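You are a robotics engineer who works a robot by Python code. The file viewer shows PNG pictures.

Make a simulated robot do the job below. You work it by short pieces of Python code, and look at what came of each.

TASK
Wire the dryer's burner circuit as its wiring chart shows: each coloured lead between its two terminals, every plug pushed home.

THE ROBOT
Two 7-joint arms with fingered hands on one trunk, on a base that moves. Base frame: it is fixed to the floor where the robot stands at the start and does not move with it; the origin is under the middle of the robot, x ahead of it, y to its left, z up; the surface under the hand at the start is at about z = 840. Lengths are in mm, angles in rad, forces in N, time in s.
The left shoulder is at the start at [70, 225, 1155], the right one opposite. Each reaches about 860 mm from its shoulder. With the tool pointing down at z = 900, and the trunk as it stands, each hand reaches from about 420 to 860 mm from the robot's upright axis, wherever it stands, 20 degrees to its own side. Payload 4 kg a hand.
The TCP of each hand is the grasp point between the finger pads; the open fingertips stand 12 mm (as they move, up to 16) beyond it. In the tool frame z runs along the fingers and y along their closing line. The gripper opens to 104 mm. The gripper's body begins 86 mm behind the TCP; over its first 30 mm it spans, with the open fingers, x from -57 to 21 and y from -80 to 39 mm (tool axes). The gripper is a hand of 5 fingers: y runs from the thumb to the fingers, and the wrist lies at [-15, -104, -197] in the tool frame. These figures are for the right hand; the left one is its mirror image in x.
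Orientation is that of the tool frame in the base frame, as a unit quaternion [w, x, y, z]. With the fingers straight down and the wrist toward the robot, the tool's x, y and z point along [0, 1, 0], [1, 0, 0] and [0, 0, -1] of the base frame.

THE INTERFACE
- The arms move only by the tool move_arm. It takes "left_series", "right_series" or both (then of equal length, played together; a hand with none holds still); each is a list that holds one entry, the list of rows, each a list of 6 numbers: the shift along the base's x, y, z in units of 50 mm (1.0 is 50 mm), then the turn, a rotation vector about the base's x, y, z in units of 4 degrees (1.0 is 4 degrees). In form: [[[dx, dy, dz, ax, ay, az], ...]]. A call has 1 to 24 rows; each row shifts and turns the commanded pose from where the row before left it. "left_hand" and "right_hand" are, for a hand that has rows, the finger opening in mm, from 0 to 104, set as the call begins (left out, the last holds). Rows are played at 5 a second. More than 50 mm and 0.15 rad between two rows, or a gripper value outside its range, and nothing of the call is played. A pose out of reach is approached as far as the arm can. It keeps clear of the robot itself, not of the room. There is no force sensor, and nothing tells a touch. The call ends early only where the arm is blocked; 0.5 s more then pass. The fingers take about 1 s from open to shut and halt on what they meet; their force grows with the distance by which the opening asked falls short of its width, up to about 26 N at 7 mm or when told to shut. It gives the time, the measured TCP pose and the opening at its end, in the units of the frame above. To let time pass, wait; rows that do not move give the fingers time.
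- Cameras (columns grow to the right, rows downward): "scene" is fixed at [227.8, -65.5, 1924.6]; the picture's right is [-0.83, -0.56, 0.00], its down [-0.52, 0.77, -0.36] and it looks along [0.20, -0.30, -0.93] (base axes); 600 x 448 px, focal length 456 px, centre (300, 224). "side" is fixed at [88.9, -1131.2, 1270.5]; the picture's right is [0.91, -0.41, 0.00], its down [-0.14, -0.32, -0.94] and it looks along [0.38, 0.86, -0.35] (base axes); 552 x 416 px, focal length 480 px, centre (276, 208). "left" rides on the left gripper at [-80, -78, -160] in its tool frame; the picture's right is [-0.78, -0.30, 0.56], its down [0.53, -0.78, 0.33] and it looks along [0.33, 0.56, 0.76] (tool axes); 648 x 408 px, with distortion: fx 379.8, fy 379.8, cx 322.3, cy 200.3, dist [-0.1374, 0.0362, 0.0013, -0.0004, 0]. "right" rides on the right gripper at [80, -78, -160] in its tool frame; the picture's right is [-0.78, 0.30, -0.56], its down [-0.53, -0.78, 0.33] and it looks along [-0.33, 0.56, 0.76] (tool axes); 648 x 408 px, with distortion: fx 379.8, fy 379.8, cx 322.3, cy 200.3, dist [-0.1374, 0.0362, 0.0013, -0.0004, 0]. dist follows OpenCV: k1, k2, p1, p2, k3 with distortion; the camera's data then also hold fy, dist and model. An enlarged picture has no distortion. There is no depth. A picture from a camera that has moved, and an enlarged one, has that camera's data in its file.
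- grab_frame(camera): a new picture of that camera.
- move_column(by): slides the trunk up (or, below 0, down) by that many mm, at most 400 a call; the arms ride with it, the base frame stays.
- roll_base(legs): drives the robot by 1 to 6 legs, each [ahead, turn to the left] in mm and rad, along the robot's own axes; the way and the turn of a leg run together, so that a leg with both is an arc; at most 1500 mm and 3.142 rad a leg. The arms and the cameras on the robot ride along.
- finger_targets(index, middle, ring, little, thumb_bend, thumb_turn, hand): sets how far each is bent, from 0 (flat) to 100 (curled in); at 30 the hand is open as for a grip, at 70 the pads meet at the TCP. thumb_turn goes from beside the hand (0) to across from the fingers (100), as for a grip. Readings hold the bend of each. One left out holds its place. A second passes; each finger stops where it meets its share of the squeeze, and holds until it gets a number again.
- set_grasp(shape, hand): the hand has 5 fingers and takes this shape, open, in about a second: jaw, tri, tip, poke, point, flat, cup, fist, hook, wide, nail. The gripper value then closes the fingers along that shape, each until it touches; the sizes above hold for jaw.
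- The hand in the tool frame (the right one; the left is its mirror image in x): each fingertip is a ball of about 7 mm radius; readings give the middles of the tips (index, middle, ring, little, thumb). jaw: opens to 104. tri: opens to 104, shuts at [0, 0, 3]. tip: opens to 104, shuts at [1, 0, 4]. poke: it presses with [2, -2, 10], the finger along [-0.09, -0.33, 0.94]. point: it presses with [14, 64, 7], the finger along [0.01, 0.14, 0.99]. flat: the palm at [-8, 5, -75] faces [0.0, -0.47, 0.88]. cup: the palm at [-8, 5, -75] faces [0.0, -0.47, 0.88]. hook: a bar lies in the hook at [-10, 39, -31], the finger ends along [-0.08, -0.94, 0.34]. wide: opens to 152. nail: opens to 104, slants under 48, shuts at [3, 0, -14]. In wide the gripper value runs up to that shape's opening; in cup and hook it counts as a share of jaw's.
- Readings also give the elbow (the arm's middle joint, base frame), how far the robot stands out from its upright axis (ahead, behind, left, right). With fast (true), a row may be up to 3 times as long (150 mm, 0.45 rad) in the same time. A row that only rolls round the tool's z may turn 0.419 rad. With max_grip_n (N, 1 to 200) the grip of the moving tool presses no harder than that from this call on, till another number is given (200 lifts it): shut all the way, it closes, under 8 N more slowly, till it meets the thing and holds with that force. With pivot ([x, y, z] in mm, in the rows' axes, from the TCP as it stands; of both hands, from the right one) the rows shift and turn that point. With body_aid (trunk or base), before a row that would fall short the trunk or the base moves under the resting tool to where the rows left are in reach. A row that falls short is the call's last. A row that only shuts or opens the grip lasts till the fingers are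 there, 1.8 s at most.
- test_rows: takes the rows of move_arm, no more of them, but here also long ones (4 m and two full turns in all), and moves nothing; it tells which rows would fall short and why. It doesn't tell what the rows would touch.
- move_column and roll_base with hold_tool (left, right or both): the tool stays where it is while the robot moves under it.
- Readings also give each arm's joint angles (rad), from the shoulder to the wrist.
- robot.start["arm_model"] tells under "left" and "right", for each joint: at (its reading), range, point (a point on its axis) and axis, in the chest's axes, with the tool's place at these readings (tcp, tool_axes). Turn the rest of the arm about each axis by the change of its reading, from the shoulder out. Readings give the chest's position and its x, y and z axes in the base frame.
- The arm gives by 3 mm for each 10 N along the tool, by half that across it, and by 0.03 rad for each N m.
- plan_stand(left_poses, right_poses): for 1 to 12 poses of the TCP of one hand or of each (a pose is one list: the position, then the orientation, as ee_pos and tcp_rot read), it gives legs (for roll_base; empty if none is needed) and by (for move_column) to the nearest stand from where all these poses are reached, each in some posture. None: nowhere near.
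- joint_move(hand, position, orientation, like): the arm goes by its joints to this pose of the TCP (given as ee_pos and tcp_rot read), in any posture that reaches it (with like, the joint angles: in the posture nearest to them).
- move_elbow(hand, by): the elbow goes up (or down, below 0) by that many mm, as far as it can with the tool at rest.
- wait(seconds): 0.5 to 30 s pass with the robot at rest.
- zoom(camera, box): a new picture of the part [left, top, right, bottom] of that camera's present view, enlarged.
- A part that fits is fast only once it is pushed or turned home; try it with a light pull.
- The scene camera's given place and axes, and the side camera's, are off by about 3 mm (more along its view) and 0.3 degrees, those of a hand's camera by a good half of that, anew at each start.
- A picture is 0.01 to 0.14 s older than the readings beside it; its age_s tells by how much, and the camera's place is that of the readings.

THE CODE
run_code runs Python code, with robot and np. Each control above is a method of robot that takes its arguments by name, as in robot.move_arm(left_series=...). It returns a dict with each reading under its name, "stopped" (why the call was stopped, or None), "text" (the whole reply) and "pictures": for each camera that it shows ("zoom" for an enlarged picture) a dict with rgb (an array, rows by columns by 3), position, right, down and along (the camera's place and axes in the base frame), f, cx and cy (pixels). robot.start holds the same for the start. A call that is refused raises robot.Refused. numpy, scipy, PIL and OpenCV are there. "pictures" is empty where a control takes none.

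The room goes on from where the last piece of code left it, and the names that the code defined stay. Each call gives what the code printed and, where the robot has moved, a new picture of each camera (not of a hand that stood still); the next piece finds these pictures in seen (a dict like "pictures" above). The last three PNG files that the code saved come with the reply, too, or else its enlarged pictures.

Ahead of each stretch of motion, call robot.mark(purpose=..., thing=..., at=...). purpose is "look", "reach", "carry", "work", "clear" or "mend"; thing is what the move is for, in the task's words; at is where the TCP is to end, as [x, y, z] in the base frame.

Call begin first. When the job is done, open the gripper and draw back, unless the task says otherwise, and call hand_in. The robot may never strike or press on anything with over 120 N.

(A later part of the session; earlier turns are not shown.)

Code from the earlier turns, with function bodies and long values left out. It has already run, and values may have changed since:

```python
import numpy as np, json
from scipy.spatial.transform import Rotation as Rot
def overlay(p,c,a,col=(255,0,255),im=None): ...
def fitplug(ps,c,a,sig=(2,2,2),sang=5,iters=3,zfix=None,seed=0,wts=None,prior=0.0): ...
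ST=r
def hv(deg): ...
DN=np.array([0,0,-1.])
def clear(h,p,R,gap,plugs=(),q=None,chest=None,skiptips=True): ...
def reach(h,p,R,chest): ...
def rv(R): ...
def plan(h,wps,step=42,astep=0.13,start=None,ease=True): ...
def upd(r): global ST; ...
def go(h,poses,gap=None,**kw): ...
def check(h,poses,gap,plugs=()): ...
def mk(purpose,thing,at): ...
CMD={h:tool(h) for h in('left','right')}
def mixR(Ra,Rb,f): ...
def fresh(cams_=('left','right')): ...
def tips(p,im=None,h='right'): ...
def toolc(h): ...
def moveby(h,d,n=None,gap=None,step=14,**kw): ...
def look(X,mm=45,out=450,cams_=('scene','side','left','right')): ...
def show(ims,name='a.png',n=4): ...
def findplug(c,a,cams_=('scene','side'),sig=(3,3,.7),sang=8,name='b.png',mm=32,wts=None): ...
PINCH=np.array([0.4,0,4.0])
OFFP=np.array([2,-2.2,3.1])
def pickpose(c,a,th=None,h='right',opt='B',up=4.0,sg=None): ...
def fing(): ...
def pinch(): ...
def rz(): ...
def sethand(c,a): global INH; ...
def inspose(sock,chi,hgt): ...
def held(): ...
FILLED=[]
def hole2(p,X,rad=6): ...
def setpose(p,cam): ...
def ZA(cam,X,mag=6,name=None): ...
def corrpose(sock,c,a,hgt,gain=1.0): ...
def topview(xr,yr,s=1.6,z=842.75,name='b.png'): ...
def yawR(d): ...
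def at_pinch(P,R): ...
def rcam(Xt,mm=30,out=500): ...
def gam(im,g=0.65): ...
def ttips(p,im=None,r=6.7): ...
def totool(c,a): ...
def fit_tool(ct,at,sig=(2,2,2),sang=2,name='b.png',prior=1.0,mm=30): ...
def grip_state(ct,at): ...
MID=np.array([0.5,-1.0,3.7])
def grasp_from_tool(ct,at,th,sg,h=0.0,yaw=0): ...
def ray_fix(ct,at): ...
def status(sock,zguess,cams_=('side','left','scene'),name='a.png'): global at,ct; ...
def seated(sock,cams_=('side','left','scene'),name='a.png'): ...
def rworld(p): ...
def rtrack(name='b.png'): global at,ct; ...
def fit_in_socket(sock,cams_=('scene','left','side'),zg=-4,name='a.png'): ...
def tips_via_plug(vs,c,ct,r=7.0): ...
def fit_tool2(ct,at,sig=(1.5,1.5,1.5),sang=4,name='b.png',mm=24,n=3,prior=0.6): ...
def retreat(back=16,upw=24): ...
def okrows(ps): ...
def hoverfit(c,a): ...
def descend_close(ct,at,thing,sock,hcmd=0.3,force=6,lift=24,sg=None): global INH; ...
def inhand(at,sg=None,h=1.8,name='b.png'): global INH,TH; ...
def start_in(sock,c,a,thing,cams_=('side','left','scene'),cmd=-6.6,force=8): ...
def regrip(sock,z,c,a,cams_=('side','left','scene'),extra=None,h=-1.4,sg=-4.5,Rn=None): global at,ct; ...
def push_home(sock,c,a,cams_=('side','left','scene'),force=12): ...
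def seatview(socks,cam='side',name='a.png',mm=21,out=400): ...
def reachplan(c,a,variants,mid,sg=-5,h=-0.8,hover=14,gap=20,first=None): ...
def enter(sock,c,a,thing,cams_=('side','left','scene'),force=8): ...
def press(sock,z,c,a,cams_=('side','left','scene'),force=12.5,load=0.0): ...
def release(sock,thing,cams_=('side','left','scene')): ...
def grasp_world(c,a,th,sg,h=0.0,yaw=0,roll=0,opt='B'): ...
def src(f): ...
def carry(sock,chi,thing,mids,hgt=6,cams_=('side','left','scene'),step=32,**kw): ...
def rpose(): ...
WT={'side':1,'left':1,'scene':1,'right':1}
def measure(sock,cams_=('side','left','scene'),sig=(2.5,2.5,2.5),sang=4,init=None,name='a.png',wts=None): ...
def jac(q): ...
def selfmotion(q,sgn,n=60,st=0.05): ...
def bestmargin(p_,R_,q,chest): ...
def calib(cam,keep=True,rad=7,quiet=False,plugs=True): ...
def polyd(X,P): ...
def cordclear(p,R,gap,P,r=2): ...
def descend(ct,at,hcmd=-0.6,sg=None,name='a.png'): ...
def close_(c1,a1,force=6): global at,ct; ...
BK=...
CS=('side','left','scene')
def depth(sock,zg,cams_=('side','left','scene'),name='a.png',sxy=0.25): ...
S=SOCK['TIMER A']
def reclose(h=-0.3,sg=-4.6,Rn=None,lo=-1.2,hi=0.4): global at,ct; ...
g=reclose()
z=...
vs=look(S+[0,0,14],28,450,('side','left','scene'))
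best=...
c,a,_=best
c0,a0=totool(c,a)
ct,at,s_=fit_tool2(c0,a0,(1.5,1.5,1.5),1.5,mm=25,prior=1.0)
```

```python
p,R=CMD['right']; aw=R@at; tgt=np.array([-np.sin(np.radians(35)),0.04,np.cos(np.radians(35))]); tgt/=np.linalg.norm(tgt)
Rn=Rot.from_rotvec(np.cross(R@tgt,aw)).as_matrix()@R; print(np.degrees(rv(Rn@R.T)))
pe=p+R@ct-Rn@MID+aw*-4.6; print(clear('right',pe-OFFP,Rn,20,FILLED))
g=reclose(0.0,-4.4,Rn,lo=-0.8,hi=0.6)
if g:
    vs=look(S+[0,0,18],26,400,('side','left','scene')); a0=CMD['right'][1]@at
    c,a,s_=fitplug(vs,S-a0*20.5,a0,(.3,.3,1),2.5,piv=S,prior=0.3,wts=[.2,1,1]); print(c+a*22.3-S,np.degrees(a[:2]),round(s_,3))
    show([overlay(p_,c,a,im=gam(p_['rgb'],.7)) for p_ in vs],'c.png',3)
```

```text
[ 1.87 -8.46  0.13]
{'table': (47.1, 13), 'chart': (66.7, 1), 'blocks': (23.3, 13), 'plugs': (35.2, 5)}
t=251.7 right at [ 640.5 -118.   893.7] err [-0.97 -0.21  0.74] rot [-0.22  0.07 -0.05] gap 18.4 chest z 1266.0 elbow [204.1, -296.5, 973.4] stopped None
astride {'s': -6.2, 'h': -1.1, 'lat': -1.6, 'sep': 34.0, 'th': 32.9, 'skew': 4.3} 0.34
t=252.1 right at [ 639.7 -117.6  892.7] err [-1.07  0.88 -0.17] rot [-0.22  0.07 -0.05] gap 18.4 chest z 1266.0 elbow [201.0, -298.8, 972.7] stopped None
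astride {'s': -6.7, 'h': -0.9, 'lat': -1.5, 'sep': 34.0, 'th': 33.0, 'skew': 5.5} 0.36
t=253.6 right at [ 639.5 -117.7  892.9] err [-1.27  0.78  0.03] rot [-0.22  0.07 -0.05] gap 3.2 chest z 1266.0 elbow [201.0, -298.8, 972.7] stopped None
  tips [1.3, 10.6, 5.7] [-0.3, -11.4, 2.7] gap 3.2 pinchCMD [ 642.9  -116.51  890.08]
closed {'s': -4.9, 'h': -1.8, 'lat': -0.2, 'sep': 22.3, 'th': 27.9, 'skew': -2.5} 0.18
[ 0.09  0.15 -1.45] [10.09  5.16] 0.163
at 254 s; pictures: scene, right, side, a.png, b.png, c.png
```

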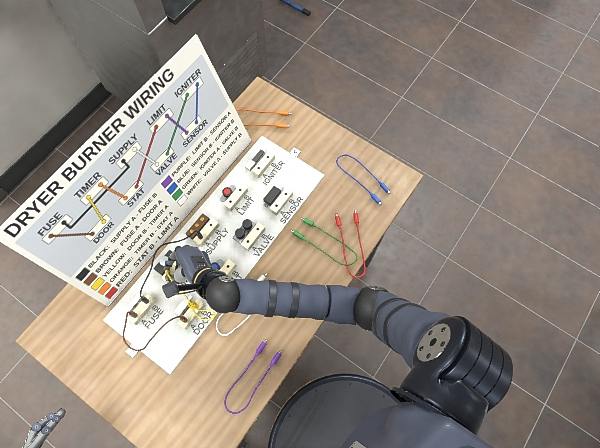

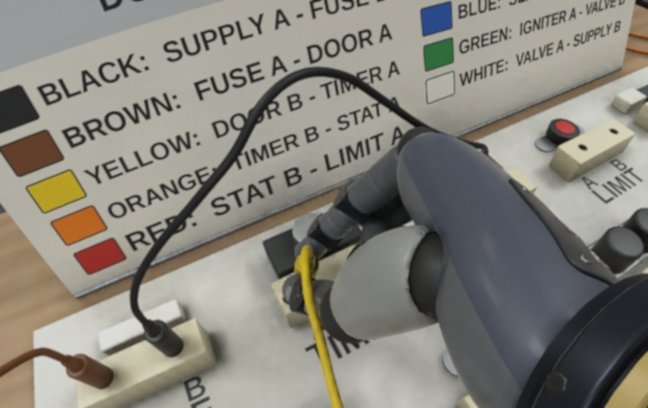

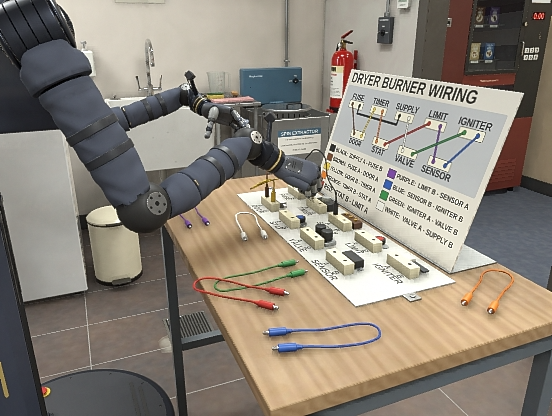

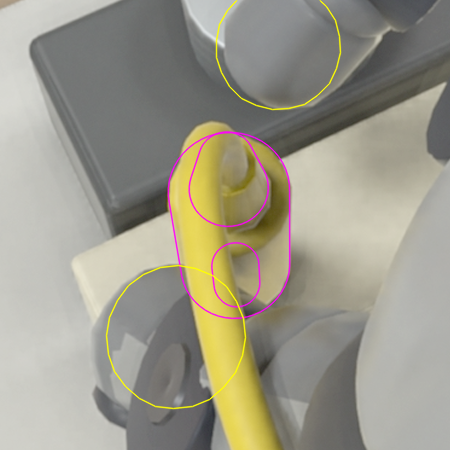

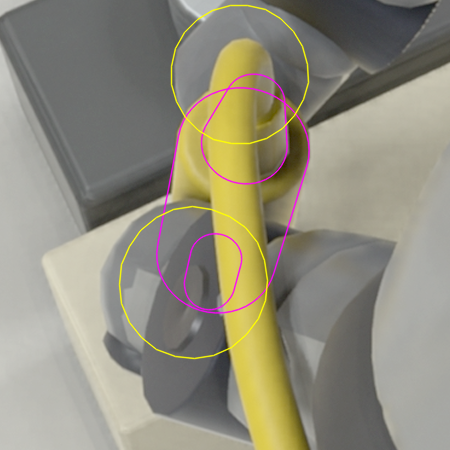

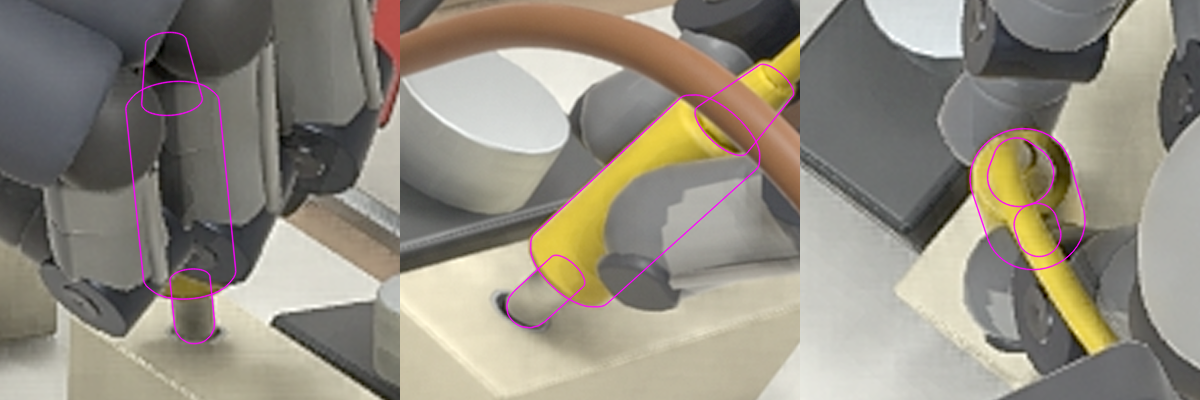

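```python
pa,Ra=corrpose('TIMER A',c,a,-1.7,0.5); pb,Rb=corrpose('TIMER A',c,a,-2.3)
ps=[(pa,Ra),(pb,Rb),(pb-[0,0,2.5],Rb),(pb-[0,0,5],Rb)]
mk('work','yellow lead plug',pb-[0,0,8]); go('right',ps,gap=0,max_grip_n=7.5); fing()
z,c,a=depth('TIMER A',-3.8,CS); ct,at,s_=fit_tool2(ct,CMD['right'][1].T@a,(1,1,1),1.5,mm=22); print(grip_state(ct,at),s_)
```

```text
t=254.7 right at [ 645.2 -116.   892. ] err [-0.5   0.06  4.29] rot [-0.24 -0.35 -0.01] gap 1.6 chest z 1265.7 elbow [241.0, -282.1, 989.7] stopped None
  tips [1.1, 9.7, 5.2] [-0.1, -10.5, 4.1] gap 1.6 pinchCMD [ 647.3  -114.37  884.43]
depth: tip-socket [ 0.24  0.19 -3.71] lean [-1.91 -0.32] score 0.1
{'s': -3.8, 'h': -2.5, 'lat': 0.2, 'sep': 20.3, 'th': 30.3, 'skew': -0.9} 0.21743747129243038
at 255 s; pictures: scene, right, side, a.png, b.png
```

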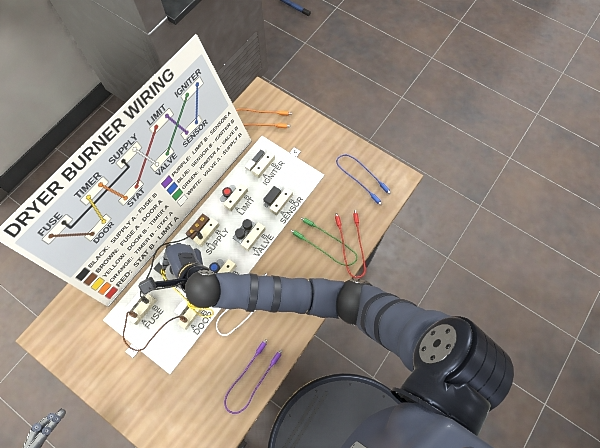

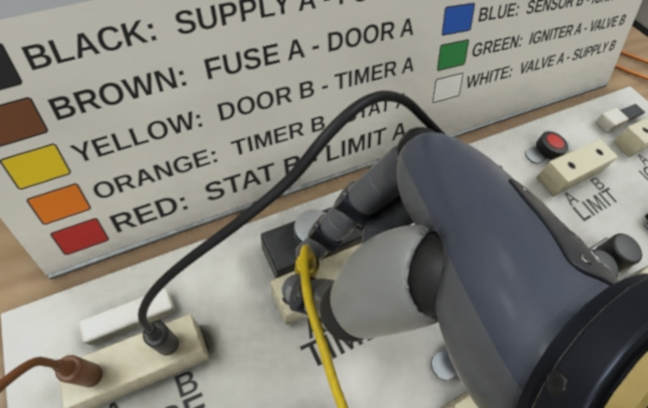

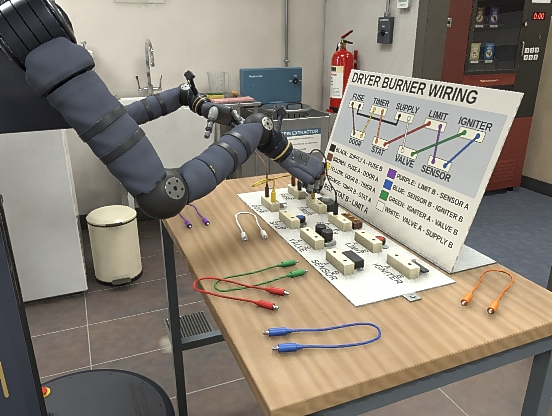

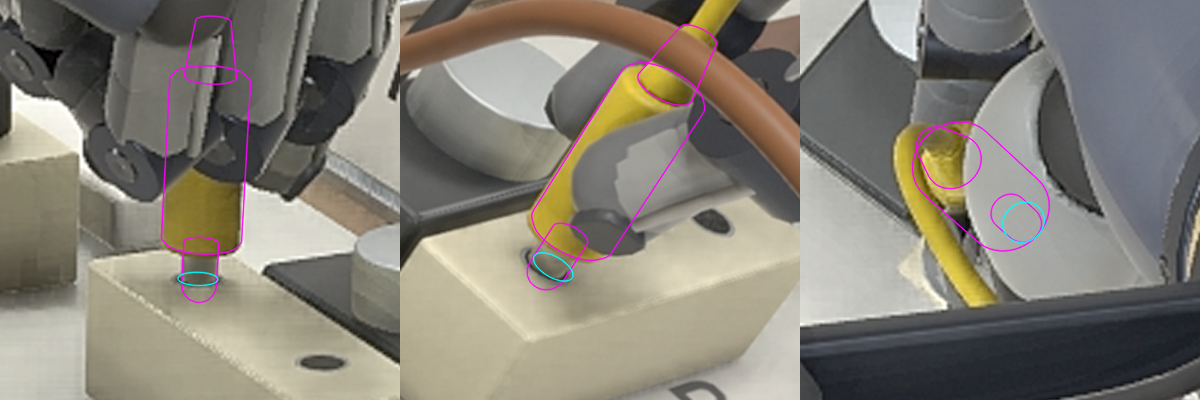

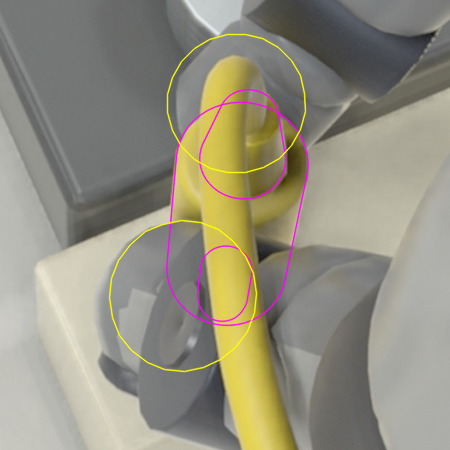

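```python
moveby('right',[0,0,0],1,gap=19)
z,c,a=depth('TIMER A',-3.7,CS,name='c.png')
R=CMD['right'][1]; ct,at,s_=fit_tool2(ct+R.T@[0,0,3.5],R.T@a,(1.5,1.5,1.5),1.5,mm=25); print('loose',grip_state(ct,at),round(s_,2))
if z<-3.2:
    tgt=np.array([-np.sin(np.radians(37)),0.03,np.cos(np.radians(37))]); tgt/=np.linalg.norm(tgt)
    Rn=Rot.from_rotvec(np.cross(R@tgt,DN)).as_matrix()@R; print(np.degrees(rv(Rn@R.T)))
    g=reclose(0.8,-4.4,Rn,lo=0.1,hi=1.5)
    if g: z,c,a=depth('TIMER A',z,CS,name='c.png')
```

```text
t=256.0 right at [ 647.2 -117.   887.9] err [ 1.5  -0.94  0.19] rot [-0.19 -0.18 -0.01] gap 21.6 chest z 1265.4 elbow [242.8, -284.3, 990.0] stopped None
depth: tip-socket [ 0.01 -0.09 -3.43] lean [ 3.62 -3.14] score 0.12
loose {'s': -1.2, 'h': -1.9, 'lat': -2.7, 'sep': 33.9, 'th': 29.3, 'skew': 5.9} 0.31
[ 5.47 -4.93 -0.  ]
t=256.9 right at [ 642.1 -117.7  890. ] err [ 0.38 -0.23  0.36] rot [-0.35  0.08 -0.14] gap 21.5 chest z 1265.4 elbow [215.7, -294.9, 978.5] stopped None
astride {'s': -2.4, 'h': 2.8, 'lat': -1.0, 'sep': 33.9, 'th': 37.1, 'skew': 6.2} 0.23
t=257.5 right at [ 641.9 -117.1  889.3] err [-1.09 -0.9  -0.35] rot [-0.39  0.18 -0.12] gap 21.5 chest z 1265.4 elbow [215.9, -291.6, 979.4] stopped None
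astride {'s': -1.4, 'h': 0.7, 'lat': -0.6, 'sep': 33.9, 'th': 37.9, 'skew': 5.4} 0.22
t=258.8 right at [ 641.8 -117.5  889.3] err [-1.19 -1.3  -0.35] rot [-0.39  0.18 -0.12] gap 7.9 chest z 1265.4 elbow [215.9, -291.6, 979.4] stopped None
  tips [2.1, 9.9, 4.0] [-0.4, -11.7, 3.2] gap 7.9 pinchCMD [ 644.85 -114.2   886.7 ]
closed {'s': -2.3, 'h': 0.1, 'lat': 0.4, 'sep': 21.8, 'th': 36.2, 'skew': 5.6} 0.31
depth: tip-socket [ 0.09 -0.13 -3.6 ] lean [ 2.73 -3.17] score 0.12
at 259 s; pictures: scene, right, side, a.png, b.png, c.png
```

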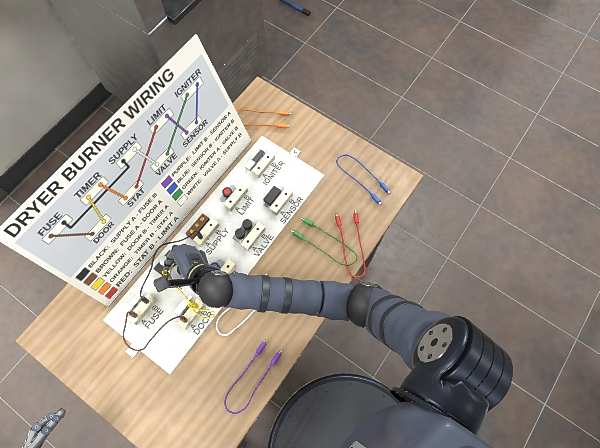

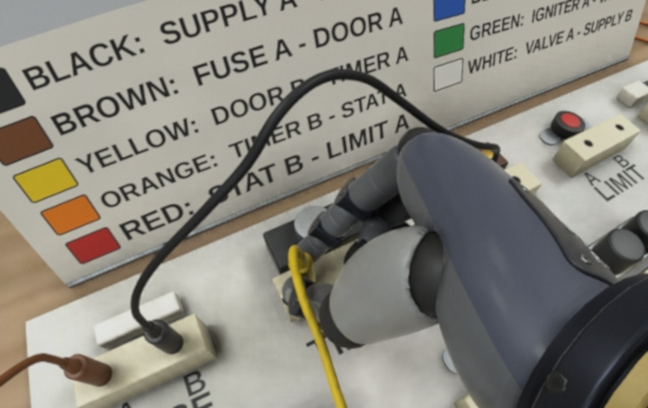

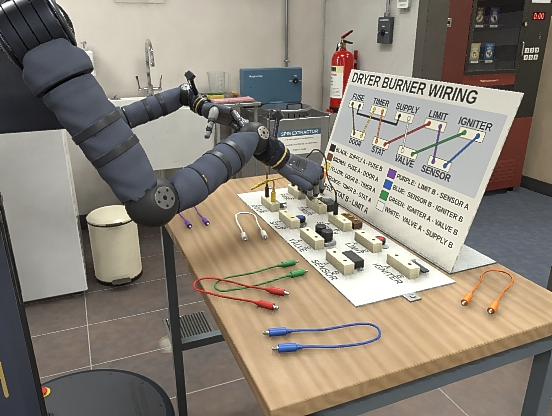

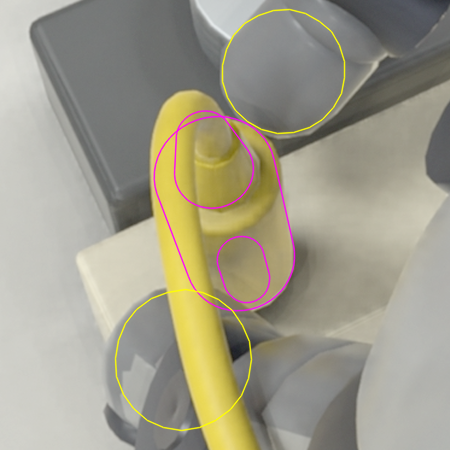

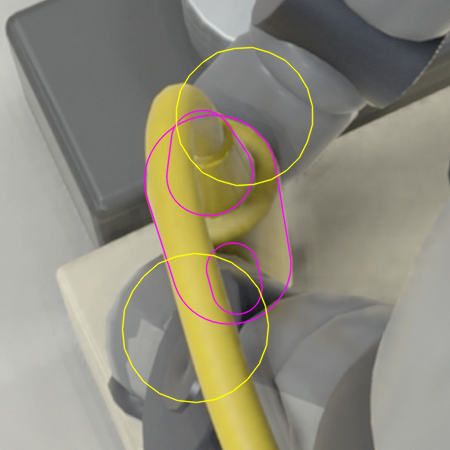

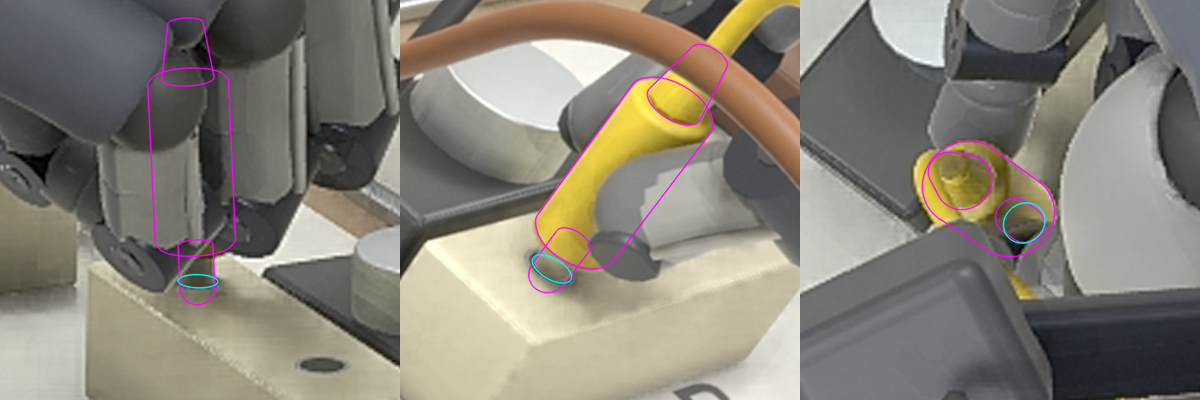

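```python
mk('work','yellow lead plug',CMD['right'][0]-[0,0,8])
zz=press('TIMER A',z,c,a,CS,force=10)
```

```text
t=259.8 right at [ 643.5 -116.2  887.2] err [-0.58  1.27  5.  ] rot [-0.09 -0.64 -0.01] gap 7.5 chest z 1265.8 elbow [217.5, -291.9, 978.5] stopped None
depth: tip-socket [-0.06  0.42 -5.75] lean [-2.87  1.27] score 0.1
  in-hand shift [ 1.18 -0.16  0.62] turn 3.0 th 36.1 score 0.24
  overtravel 1.5 sep 21.7 dx 0.5
t=260.7 right at [ 643.1 -117.   885.5] err [-0.18  0.11  8.3 ] rot [-0.   -0.84 -0.04] gap 7.5 chest z 1265.8 elbow [213.4, -292.5, 978.0] stopped None
depth: tip-socket [ 0.46 -0.18 -6.92] lean [-1.19 -3.26] score 0.12
  in-hand shift [ 0.74 -0.55  0.59] turn 1.6 th 37.4 score 0.23
  overtravel 6.5 sep 20.7 dx 1.4
t=261.1 right at [ 643.1 -118.2  881.6] err [ 0.15 -0.18  6.9 ] rot [-0.07 -0.59 -0.15] gap 7.5 chest z 1265.7 elbow [214.1, -291.9, 974.6] stopped None
depth: tip-socket [ 0.05 -0.25 -7.29] lean [-2.05 -3.57] score 0.12
  in-hand shift [ 0.14 -0.95  0.5 ] turn 0.4 th 37.5 score 0.19
  overtravel 9.0 sep 21.0 dx 1.9
t=261.8 right at [ 640.7 -120.   879. ] err [-1.68 -0.98  6.3 ] rot [-0.07 -0.59 -0.15] gap 7.5 chest z 1265.7 elbow [212.9, -291.4, 979.3] stopped None
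depth: tip-socket [ 0.27  0.1  -9.33] lean [ 0.15 -0.47] score 0.13
  in-hand shift [-0.67  1.28 -0.87] turn 0.9 th 37.0 score 0.23
  overtravel 11.0 sep 21.0 dx 1.9
SLIP
at 262 s; pictures: scene, right, side, a.png, b.png
```

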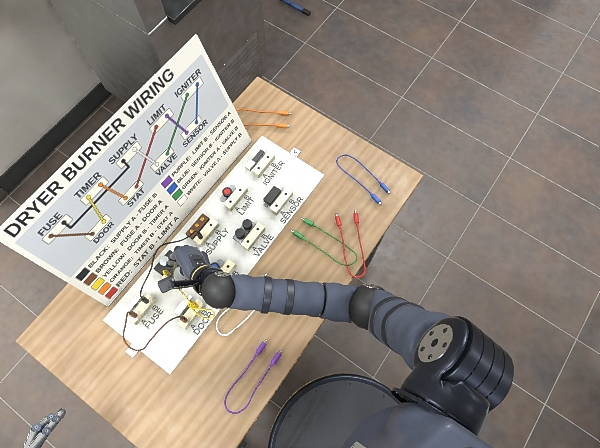

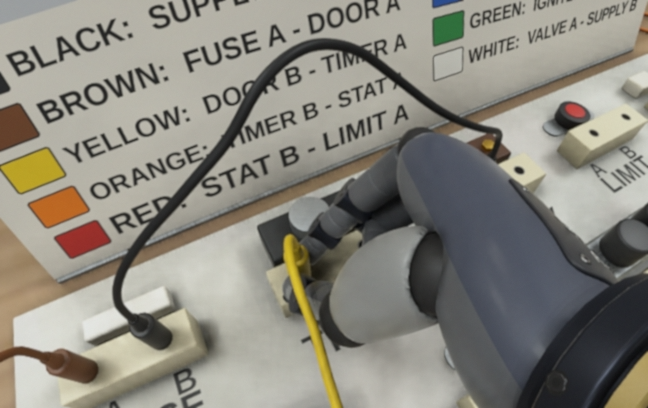

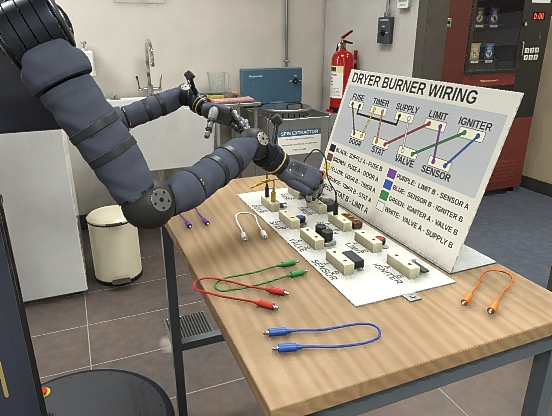

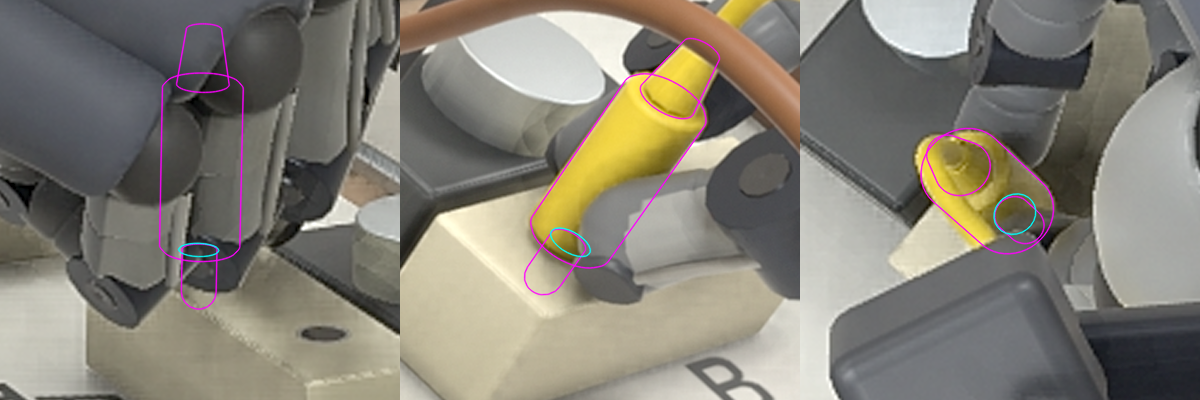

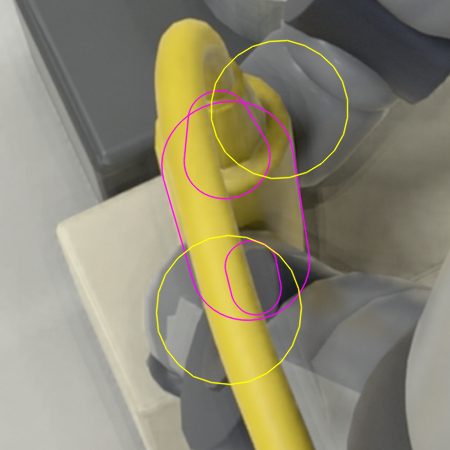

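```python
show(seatview(['TIMER A'],'left',mm=20,out=600),'a.png')
```

```text
at 262 s; pictures: a.png
```

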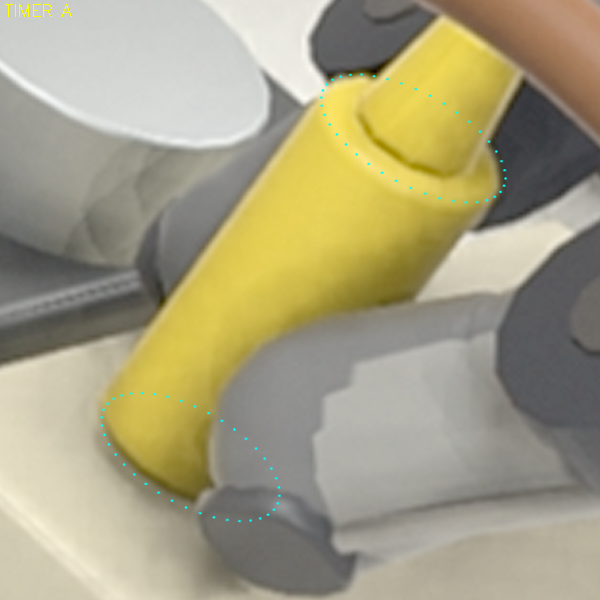

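```python
moveby('right',[0.5,0.5,9.5],3); fing(); z,c,a=depth('TIMER A',-9.4,CS)
def release(sock,thing,cams_=('side','left','scene')):
    mk('clear',thing,retreat()[0]); moveby('right',[0,0,0],1,gap=21)
    z,c,a=depth(sock,-9.4,cams_)
    if z<-9.15 and sock not in FILLED: FILLED.append(sock)
    return z
if z<-9.1: print(release('TIMER A','yellow lead plug',CS),FILLED)
```

```text
t=263.5 right at [ 641.8 -118.3  881.7] err [-1.08  0.22 -0.5 ] rot [-0.24  0.12 -0.1 ] gap 5.5 chest z 1266.5 elbow [214.2, -292.6, 975.6] stopped None
  tips [1.5, 10.4, 4.1] [-1.0, -10.9, 3.3] gap 5.5 pinchCMD [ 644.74 -116.53  879.25]
depth: tip-socket [ 0.04 -0.37 -9.11] lean [-0.49 -2.53] score 0.14
t=265.8 right at [ 642.2 -117.8  882.2] err [-0.68  0.72 -0.  ] rot [-0.15 -0.11 -0.09] gap 21.6 chest z 1266.6 elbow [212.5, -292.7, 976.9] stopped None
depth: tip-socket [ 0.22 -0.52 -9.46] lean [-0.25 -2.83] score 0.15
-9.45760966667035 ['FUSE A', 'DOOR A', 'SUPPLY A', 'FUSE B', 'DOOR B', 'TIMER A']
at 266 s; pictures: scene, right, side, a.png
```

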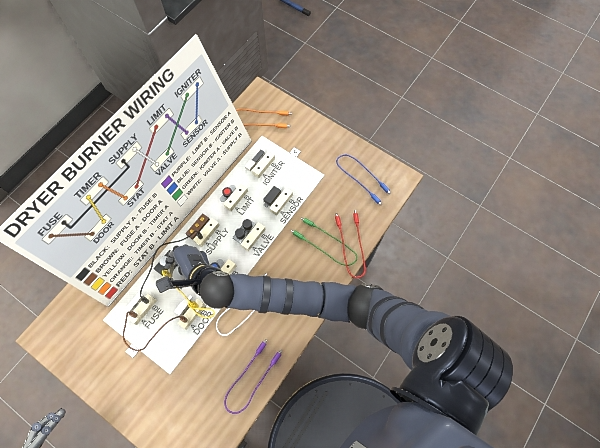

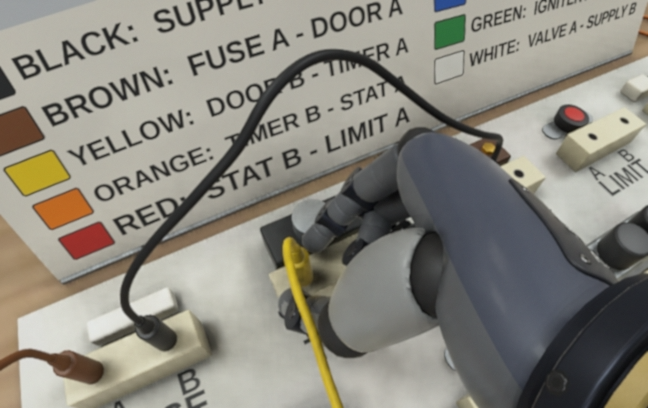

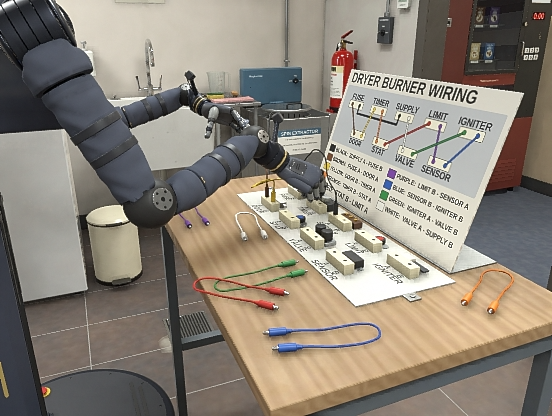

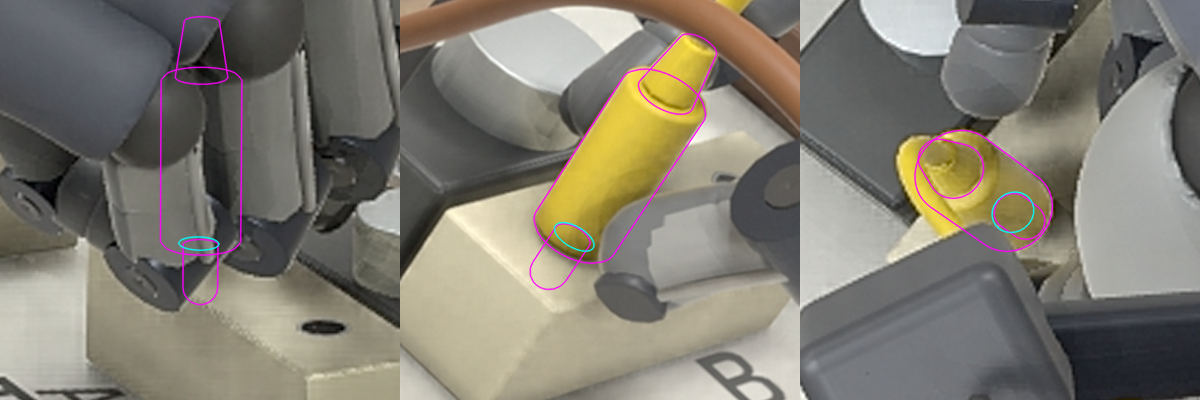

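```python
SKIP=[]; WT['side']=1
o1=findplug(np.array([667.4,-619.8,842.75]),hv(-152),sig=(1.5,1.5,.5),sang=3,name='a.png')
o2=findplug(np.array([687.8,-656.5,842.75]),hv(-152),sig=(1.5,1.5,.5),sang=3,name=None)
for th in(50,56,62,70):
  for yw in(0,12,24):
    p1,R1=grasp_world(*o1,th,-4,h=1.0,yaw=yw); W=p1+R1@np.array([-15,-104,-197.])
    out=[]
    for zc in(1020,1090,1160):
        chx=np.array([0,0,zc*1.]); b=reach('right',p1,R1,chx); out.append((round(np.linalg.norm(W-chx-[70,-225,0])),None if b is None else round(b[0],2)))
    cl=clear('right',p1-OFFP,R1,20,FILLED)
    print(th,yw,out,cl['chart'],cl['blocks'])
```

```text
plug [ 667.35 -619.87  842.54] az -151.1 el -1.2 score 0.28
plug [ 687.77 -656.5   842.8 ] az -151.4 el 0.2 score 0.28
50 0 [(699, None), (703, None), (714, None)] (-12.6, 21) (35.4, 5)
50 12 [(667, None), (671, None), (683, None)] (-27.2, 22) (33.4, 5)
50 24 [(636, np.float64(0.35)), (641, np.float64(0.17)), (653, None)] (6.5, 22) (33.4, 5)
56 0 [(688, None), (691, None), (701, None)] (-10.9, 21) (38.3, 5)
56 12 [(658, None), (662, None), (672, None)] (-18.3, 22) (37.9, 5)
56 24 [(632, np.float64(0.44)), (635, np.float64(0.37)), (646, None)] (17.6, 22) (39.0, 5)
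62 0 [(676, None), (678, None), (688, None)] (-21.2, 22) (41.6, 5)
62 12 [(650, None), (653, None), (663, None)] (-4.9, 22) (41.9, 5)
62 24 [(627, np.float64(0.51)), (630, np.float64(0.47)), (640, np.float64(0.2))] (29.4, 22) (42.9, 5)
70 0 [(660, None), (661, None), (670, None)] (-15.7, 22) (45.8, 5)
70 12 [(640, np.float64(0.24)), (641, np.float64(0.14)), (650, None)] (14.2, 22) (47.0, 5)
70 24 [(623, np.float64(0.57)), (624, np.float64(0.55)), (634, np.float64(0.4))] (45.9, 22) (48.4, 5)
at 266 s; pictures: a.png
```

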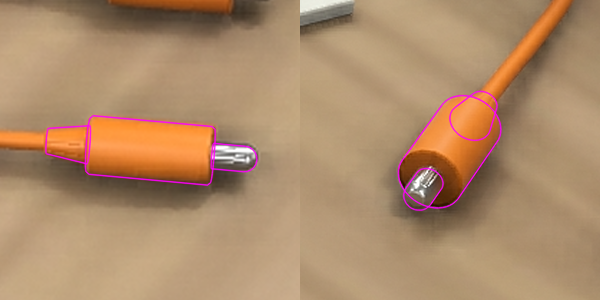

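```python
chx=np.array([0,0,1170.])
for th in(72,80,88):
  for yw in(8,16):
    p1,R1=grasp_world(*o1,th,-2,h=1.0,yaw=yw); W=p1+R1@np.array([-15,-104,-197.]); b=reach('right',p1,R1,chx)
    print(th,yw,round(np.linalg.norm(W-chx-[70,-225,0])),None if b is None else (round(b[0],2),np.round(b[1],2)),clear('right',p1-OFFP,R1,20,FILLED)['chart'])
for P,az in(((575,-672),-112),((560,-660),-105),((560,-660),-120)):
  for th in(38,42):
    p1,R1=grasp_world(np.r_[P,842.75],hv(az),th,-4,h=1.0); W=p1+R1@np.array([-15,-104,-197.]); b=reach('right',p1,R1,chx)
    print(P,az,th,round(np.linalg.norm(W-chx-[70,-225,0])),None if b is None else (round(b[0],2),np.round(b[1],2)),clear('right',p1-OFFP,R1,20,FILLED))
```

```text
72 8 654 None (10.8, 22)
72 16 643 (np.float64(0.09), array([ 1.28,  0.45,  0.34,  0.13, -0.73, -0.91,  0.41])) (31.0, 22)
80 8 641 (np.float64(0.11), array([ 1.28,  0.46,  0.45,  0.14, -0.76, -0.93,  0.53])) (32.0, 22)
80 16 634 (np.float64(0.39), array([ 1.14,  0.63, -0.55,  0.42,  0.31, -1.01,  0.5 ])) (50.3, 22)
88 8 631 (np.float64(0.46), array([ 1.1 ,  0.66, -0.5 ,  0.49,  0.35, -1.03,  0.66])) (53.8, 22)
88 16 628 (np.float64(0.51), array([ 1.06,  0.7 , -0.48,  0.54,  0.44, -0.99,  0.5 ])) (70.1, 22)
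(575, -672) -112 38 572 (np.float64(0.83), array([ 0.69,  0.82, -0.52,  1.06, -0.08, -1.18,  0.23])) {'table': (-0.5, 1), 'chart': (105.5, 15), 'blocks': (-7.8, 22), 'plugs': (206.7, 22)}
(575, -672) -112 42 570 (np.float64(0.84), array([ 0.68,  0.84, -0.51,  1.08, -0.  , -1.17,  0.23])) {'table': (0.4, 1), 'chart': (109.6, 15), 'blocks': (5.5, 22), 'plugs': (210.1, 22)}
(560, -660) -105 38 539 (np.float64(0.85), array([ 0.54,  0.92, -0.48,  1.27, -0.02, -1.15,  0.21])) {'table': (-0.5, 1), 'chart': (113.7, 15), 'blocks': (-3.8, 22), 'plugs': (213.5, 22)}
(560, -660) -105 42 539 (np.float64(0.87), array([ 0.53,  0.93, -0.45,  1.27,  0.06, -1.14,  0.2 ])) {'table': (0.4, 1), 'chart': (117.3, 15), 'blocks': (9.4, 22), 'plugs': (216.8, 22)}
(560, -660) -120 38 574 (np.float64(0.68), array([ 0.71,  0.79, -0.54,  1.05, -0.12, -1.32,  0.32])) {'table': (-0.5, 1), 'chart': (108.7, 15), 'blocks': (-6.7, 22), 'plugs': (192.2, 22)}
(560, -660) -120 42 570 (np.float64(0.69), array([ 0.71,  0.82, -0.53,  1.08, -0.05, -1.31,  0.33])) {'table': (0.4, 1), 'chart': (112.9, 15), 'blocks': (5.8, 22), 'plugs': (195.5, 22)}
at 266 s; pictures: none, as the robot has not moved
```

```python
c,a=o1; SG=-2
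p1,R1=grasp_world(c,a,86,SG,h=1.0,yaw=14); p0,R0=CMD['right']; print(np.degrees(np.linalg.norm(rv(R1@R0.T))))
P0=p0+R0@PINCH
wps=[at_pinch(P0+[-16,-22,10],R0)+(14,),at_pinch((595,-175,935),R0,),at_pinch((575,-300,975),mixR(R0,R1,.35)),at_pinch((610,-560,950),mixR(R0,R1,.9))]
ps=plan('right',wps,step=42)
print(check('right',ps,22,FILLED),min(cordclear(p-OFFP,R,22,BK) for p,R in ps))
if okrows(ps):
    mk('reach','orange lead plug',p1); go('right',ps)
    r=robot.move_column(by=float(1170-ST['chest position'][2]),hold_tool='both'); upd(r); print(r['stopped'],ST['chest position'],ST['right_joint angles'])
    calib('left',False)
    show(seatview(['DOOR B','TIMER A'],'side')+seatview(['DOOR B','TIMER A'],'left'),'a.png')
```

```text
39.904899067949565
(16, 0.5, {'table': (43.9, 14, 0), 'chart': (62.9, 1, 0), 'blocks': (16.8, 1, 0), 'plugs': (3.0, 3, 0)}) (16.1, 2)
t=269.5 right at [ 606.4 -561.6  954.9] err [-3.25 -1.27  0.91] rot [-0.02 -0.09 -0.08] gap 21.6 chest z 1266.2 elbow [218.6, -468.9, 1101.2] stopped None
None [0.7, -1.7, 1170.1] [0.806, 0.913, -0.323, 1.33, 0.504, -1.497, 0.75]
calib left [-0.21 -2.75 -5.81  0.04 -0.05 -0.09] {'TIMER B': 0.1, 'SUPPLY B': 0.1, 'LIMIT A': 0.1, 'LIMIT B': 0.1, 'IGNITER A': 0.0, 'IGNITER B': 0.0, 'STAT A': 0.1, 'STAT B': 0.1, 'VALVE A': 0.0, 'VALVE B': 0.0, 'SENSOR A': 0.0, 'SENSOR B': 0.0, 'FUSE A*': 2.3, 'DOOR A*': 0.2, 'SUPPLY A*': 2.9, 'FUSE B*': 2.0, 'TIMER A*': 1.0}
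at 271 s; pictures: scene, right, side, a.png
```

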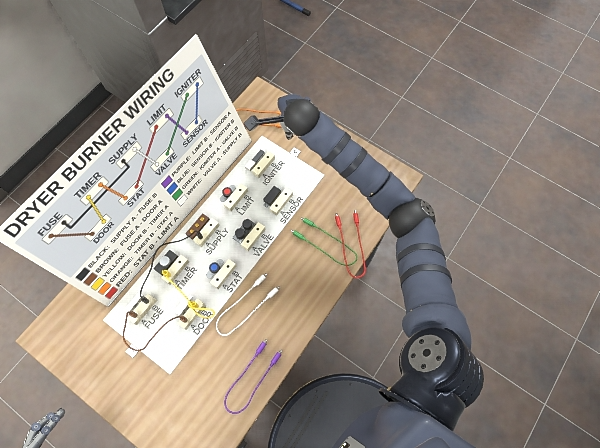

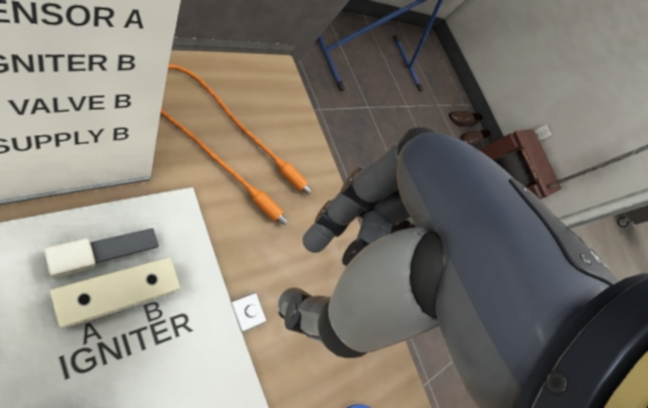

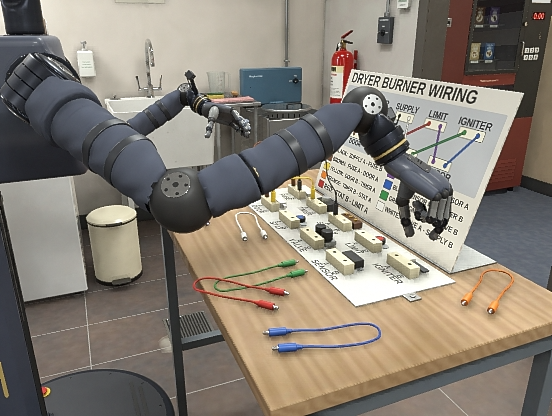

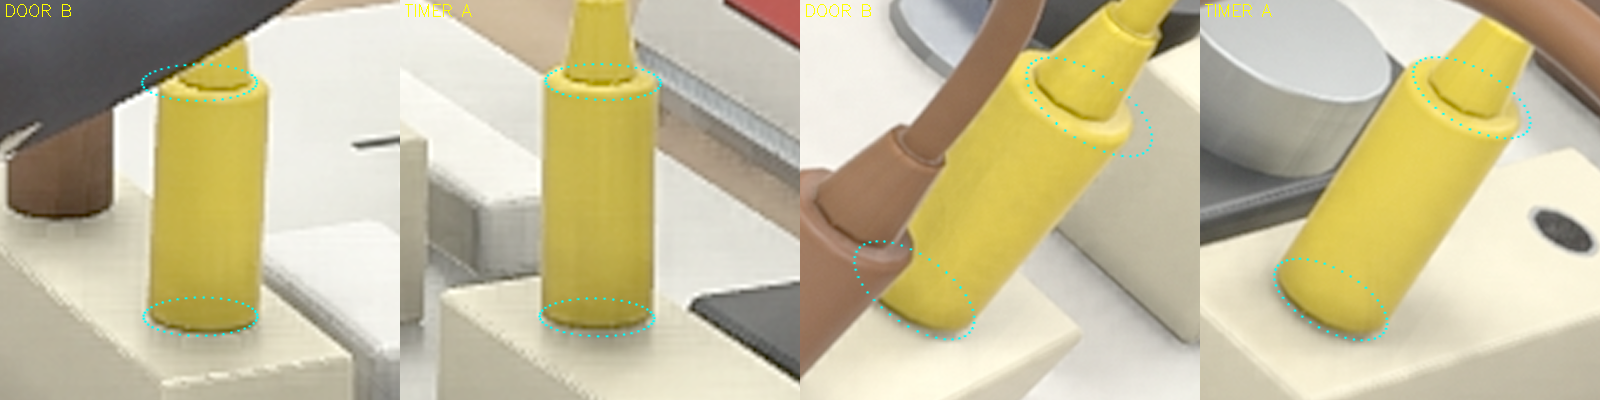

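```python
p0,R0=CMD['right']
ps=plan('right',[(p1+[-8,8,42],mixR(R0,R1,.95)),(p1+[0,0,15],R1,14)],step=34)
print(check('right',ps+[(p1,R1)],20,FILLED))
if okrows(ps+[(p1-[0,0,2],R1)]):
    go('right',ps); fing(); print(ST['right_joint angles'])
    ct,at=hoverfit(c,a)
    show([gam(p['rgb'],.7) for p in look((590,-90,910),100,500,('side','scene','left'))],'a.png')
```

```text
(8, 0.49, {'table': (11.4, 1, 7), 'chart': (59.9, 22, 7), 'blocks': (60.0, 5, 7), 'plugs': (260.0, 22, 7)})
t=273.2 right at [ 669.9 -625.5  867.3] err [-1.62 -3.45  1.9 ] rot [0.16 0.04 0.23] gap 21.6 chest z 1170.1 elbow [311.4, -426.3, 1065.8] stopped None
  tips [-0.4, 18.2, 4.6] [-0.9, -18.7, 3.2] gap 21.6 pinchCMD [ 671.68 -621.93  861.39]
[1.084, 0.686, -0.447, 0.557, 0.36, -1.058, 0.517]
{'s': -0.3, 'h': 18.1, 'lat': -3.0, 'sep': 36.9, 'th': 86.1, 'skew': -13.2} 0.23 offset [-0.39  2.89 -2.02]
at 273 s; pictures: scene, right, side, b.png, a.png
```

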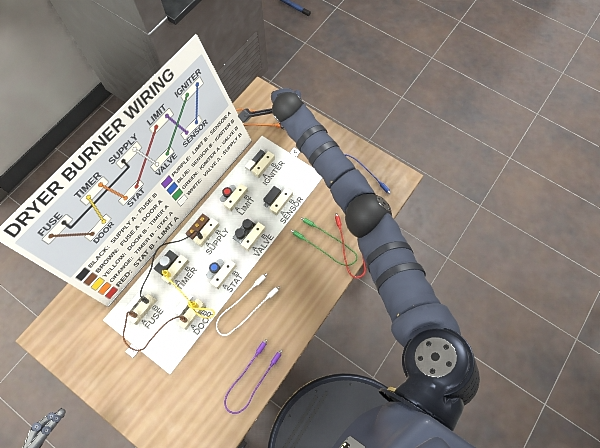

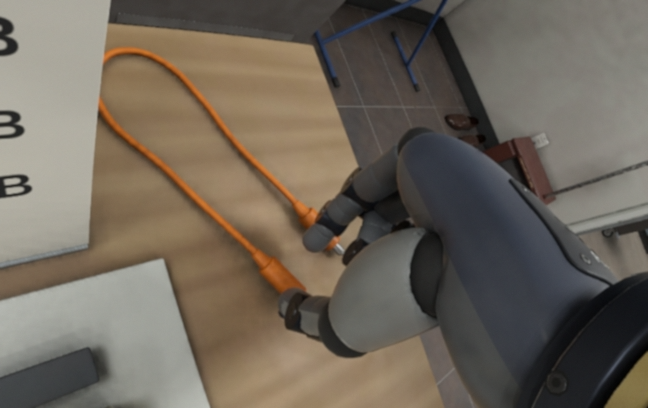

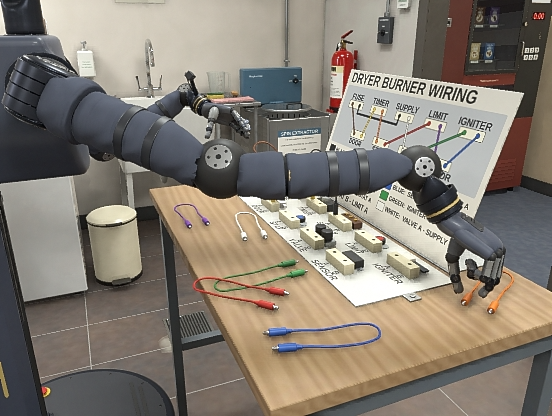

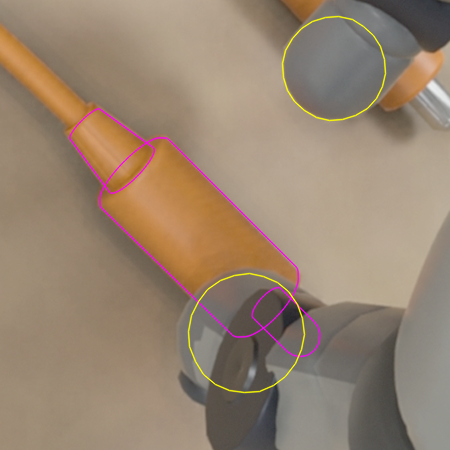

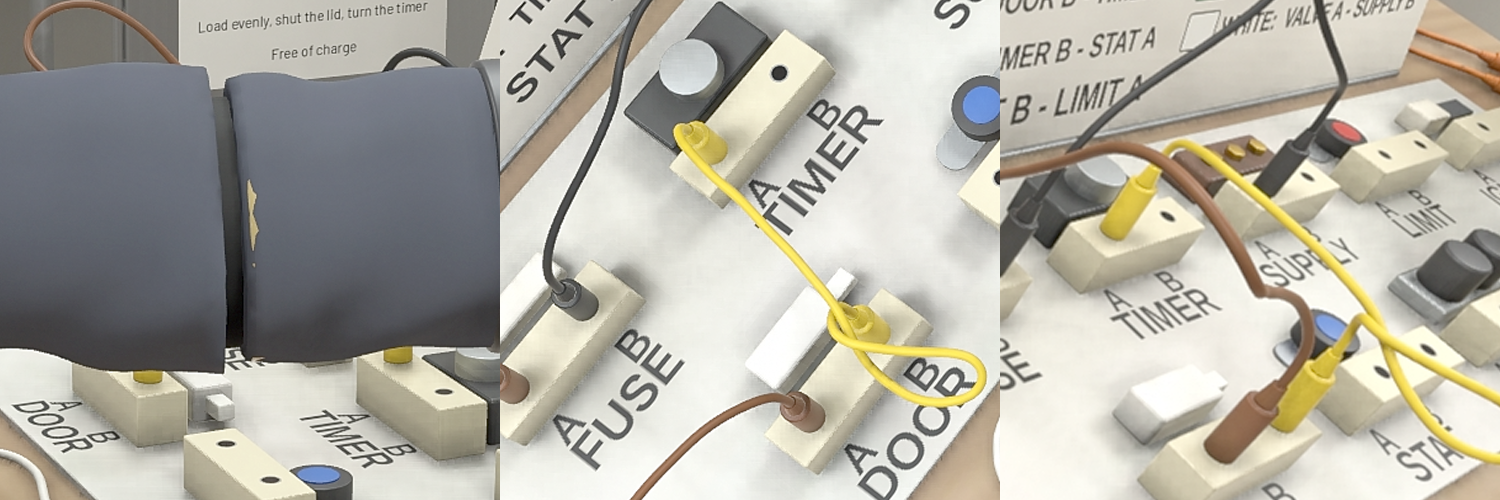

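```python
c1,a1,g=descend(ct,at,0.2,sg=-2.5)
if g['h']<2.0 and abs(g['lat'])<3.5: g=close_(c1,a1)
```

```text
t=274.2 right at [ 669.2 -621.6  851.7] err [-2.37 -2.72  4.12] rot [ 0.1  -0.1   0.34] gap 22.4 chest z 1171.3 elbow [308.3, -423.5, 1059.2] stopped None
down {'s': -0.3, 'h': 1.9, 'lat': -1.9, 'sep': 36.6, 'th': 86.4, 'skew': -13.8} 0.28
t=275.9 right at [ 669.6 -622.5  852.7] err [-1.97 -3.62  5.12] rot [-0.07 -0.3   0.24] gap 8.2 chest z 1171.2 elbow [308.3, -423.5, 1059.2] stopped None
  tips [1.2, 11.1, 4.7] [0.1, -10.9, 2.7] gap 8.2 pinchCMD [ 671.73 -618.76  843.57]
closed {'s': -1.3, 'h': 1.5, 'lat': -0.7, 'sep': 22.1, 'th': 82.7, 'skew': -5.9} 0.23
at 276 s; pictures: scene, right, side, a.png, b.png
```

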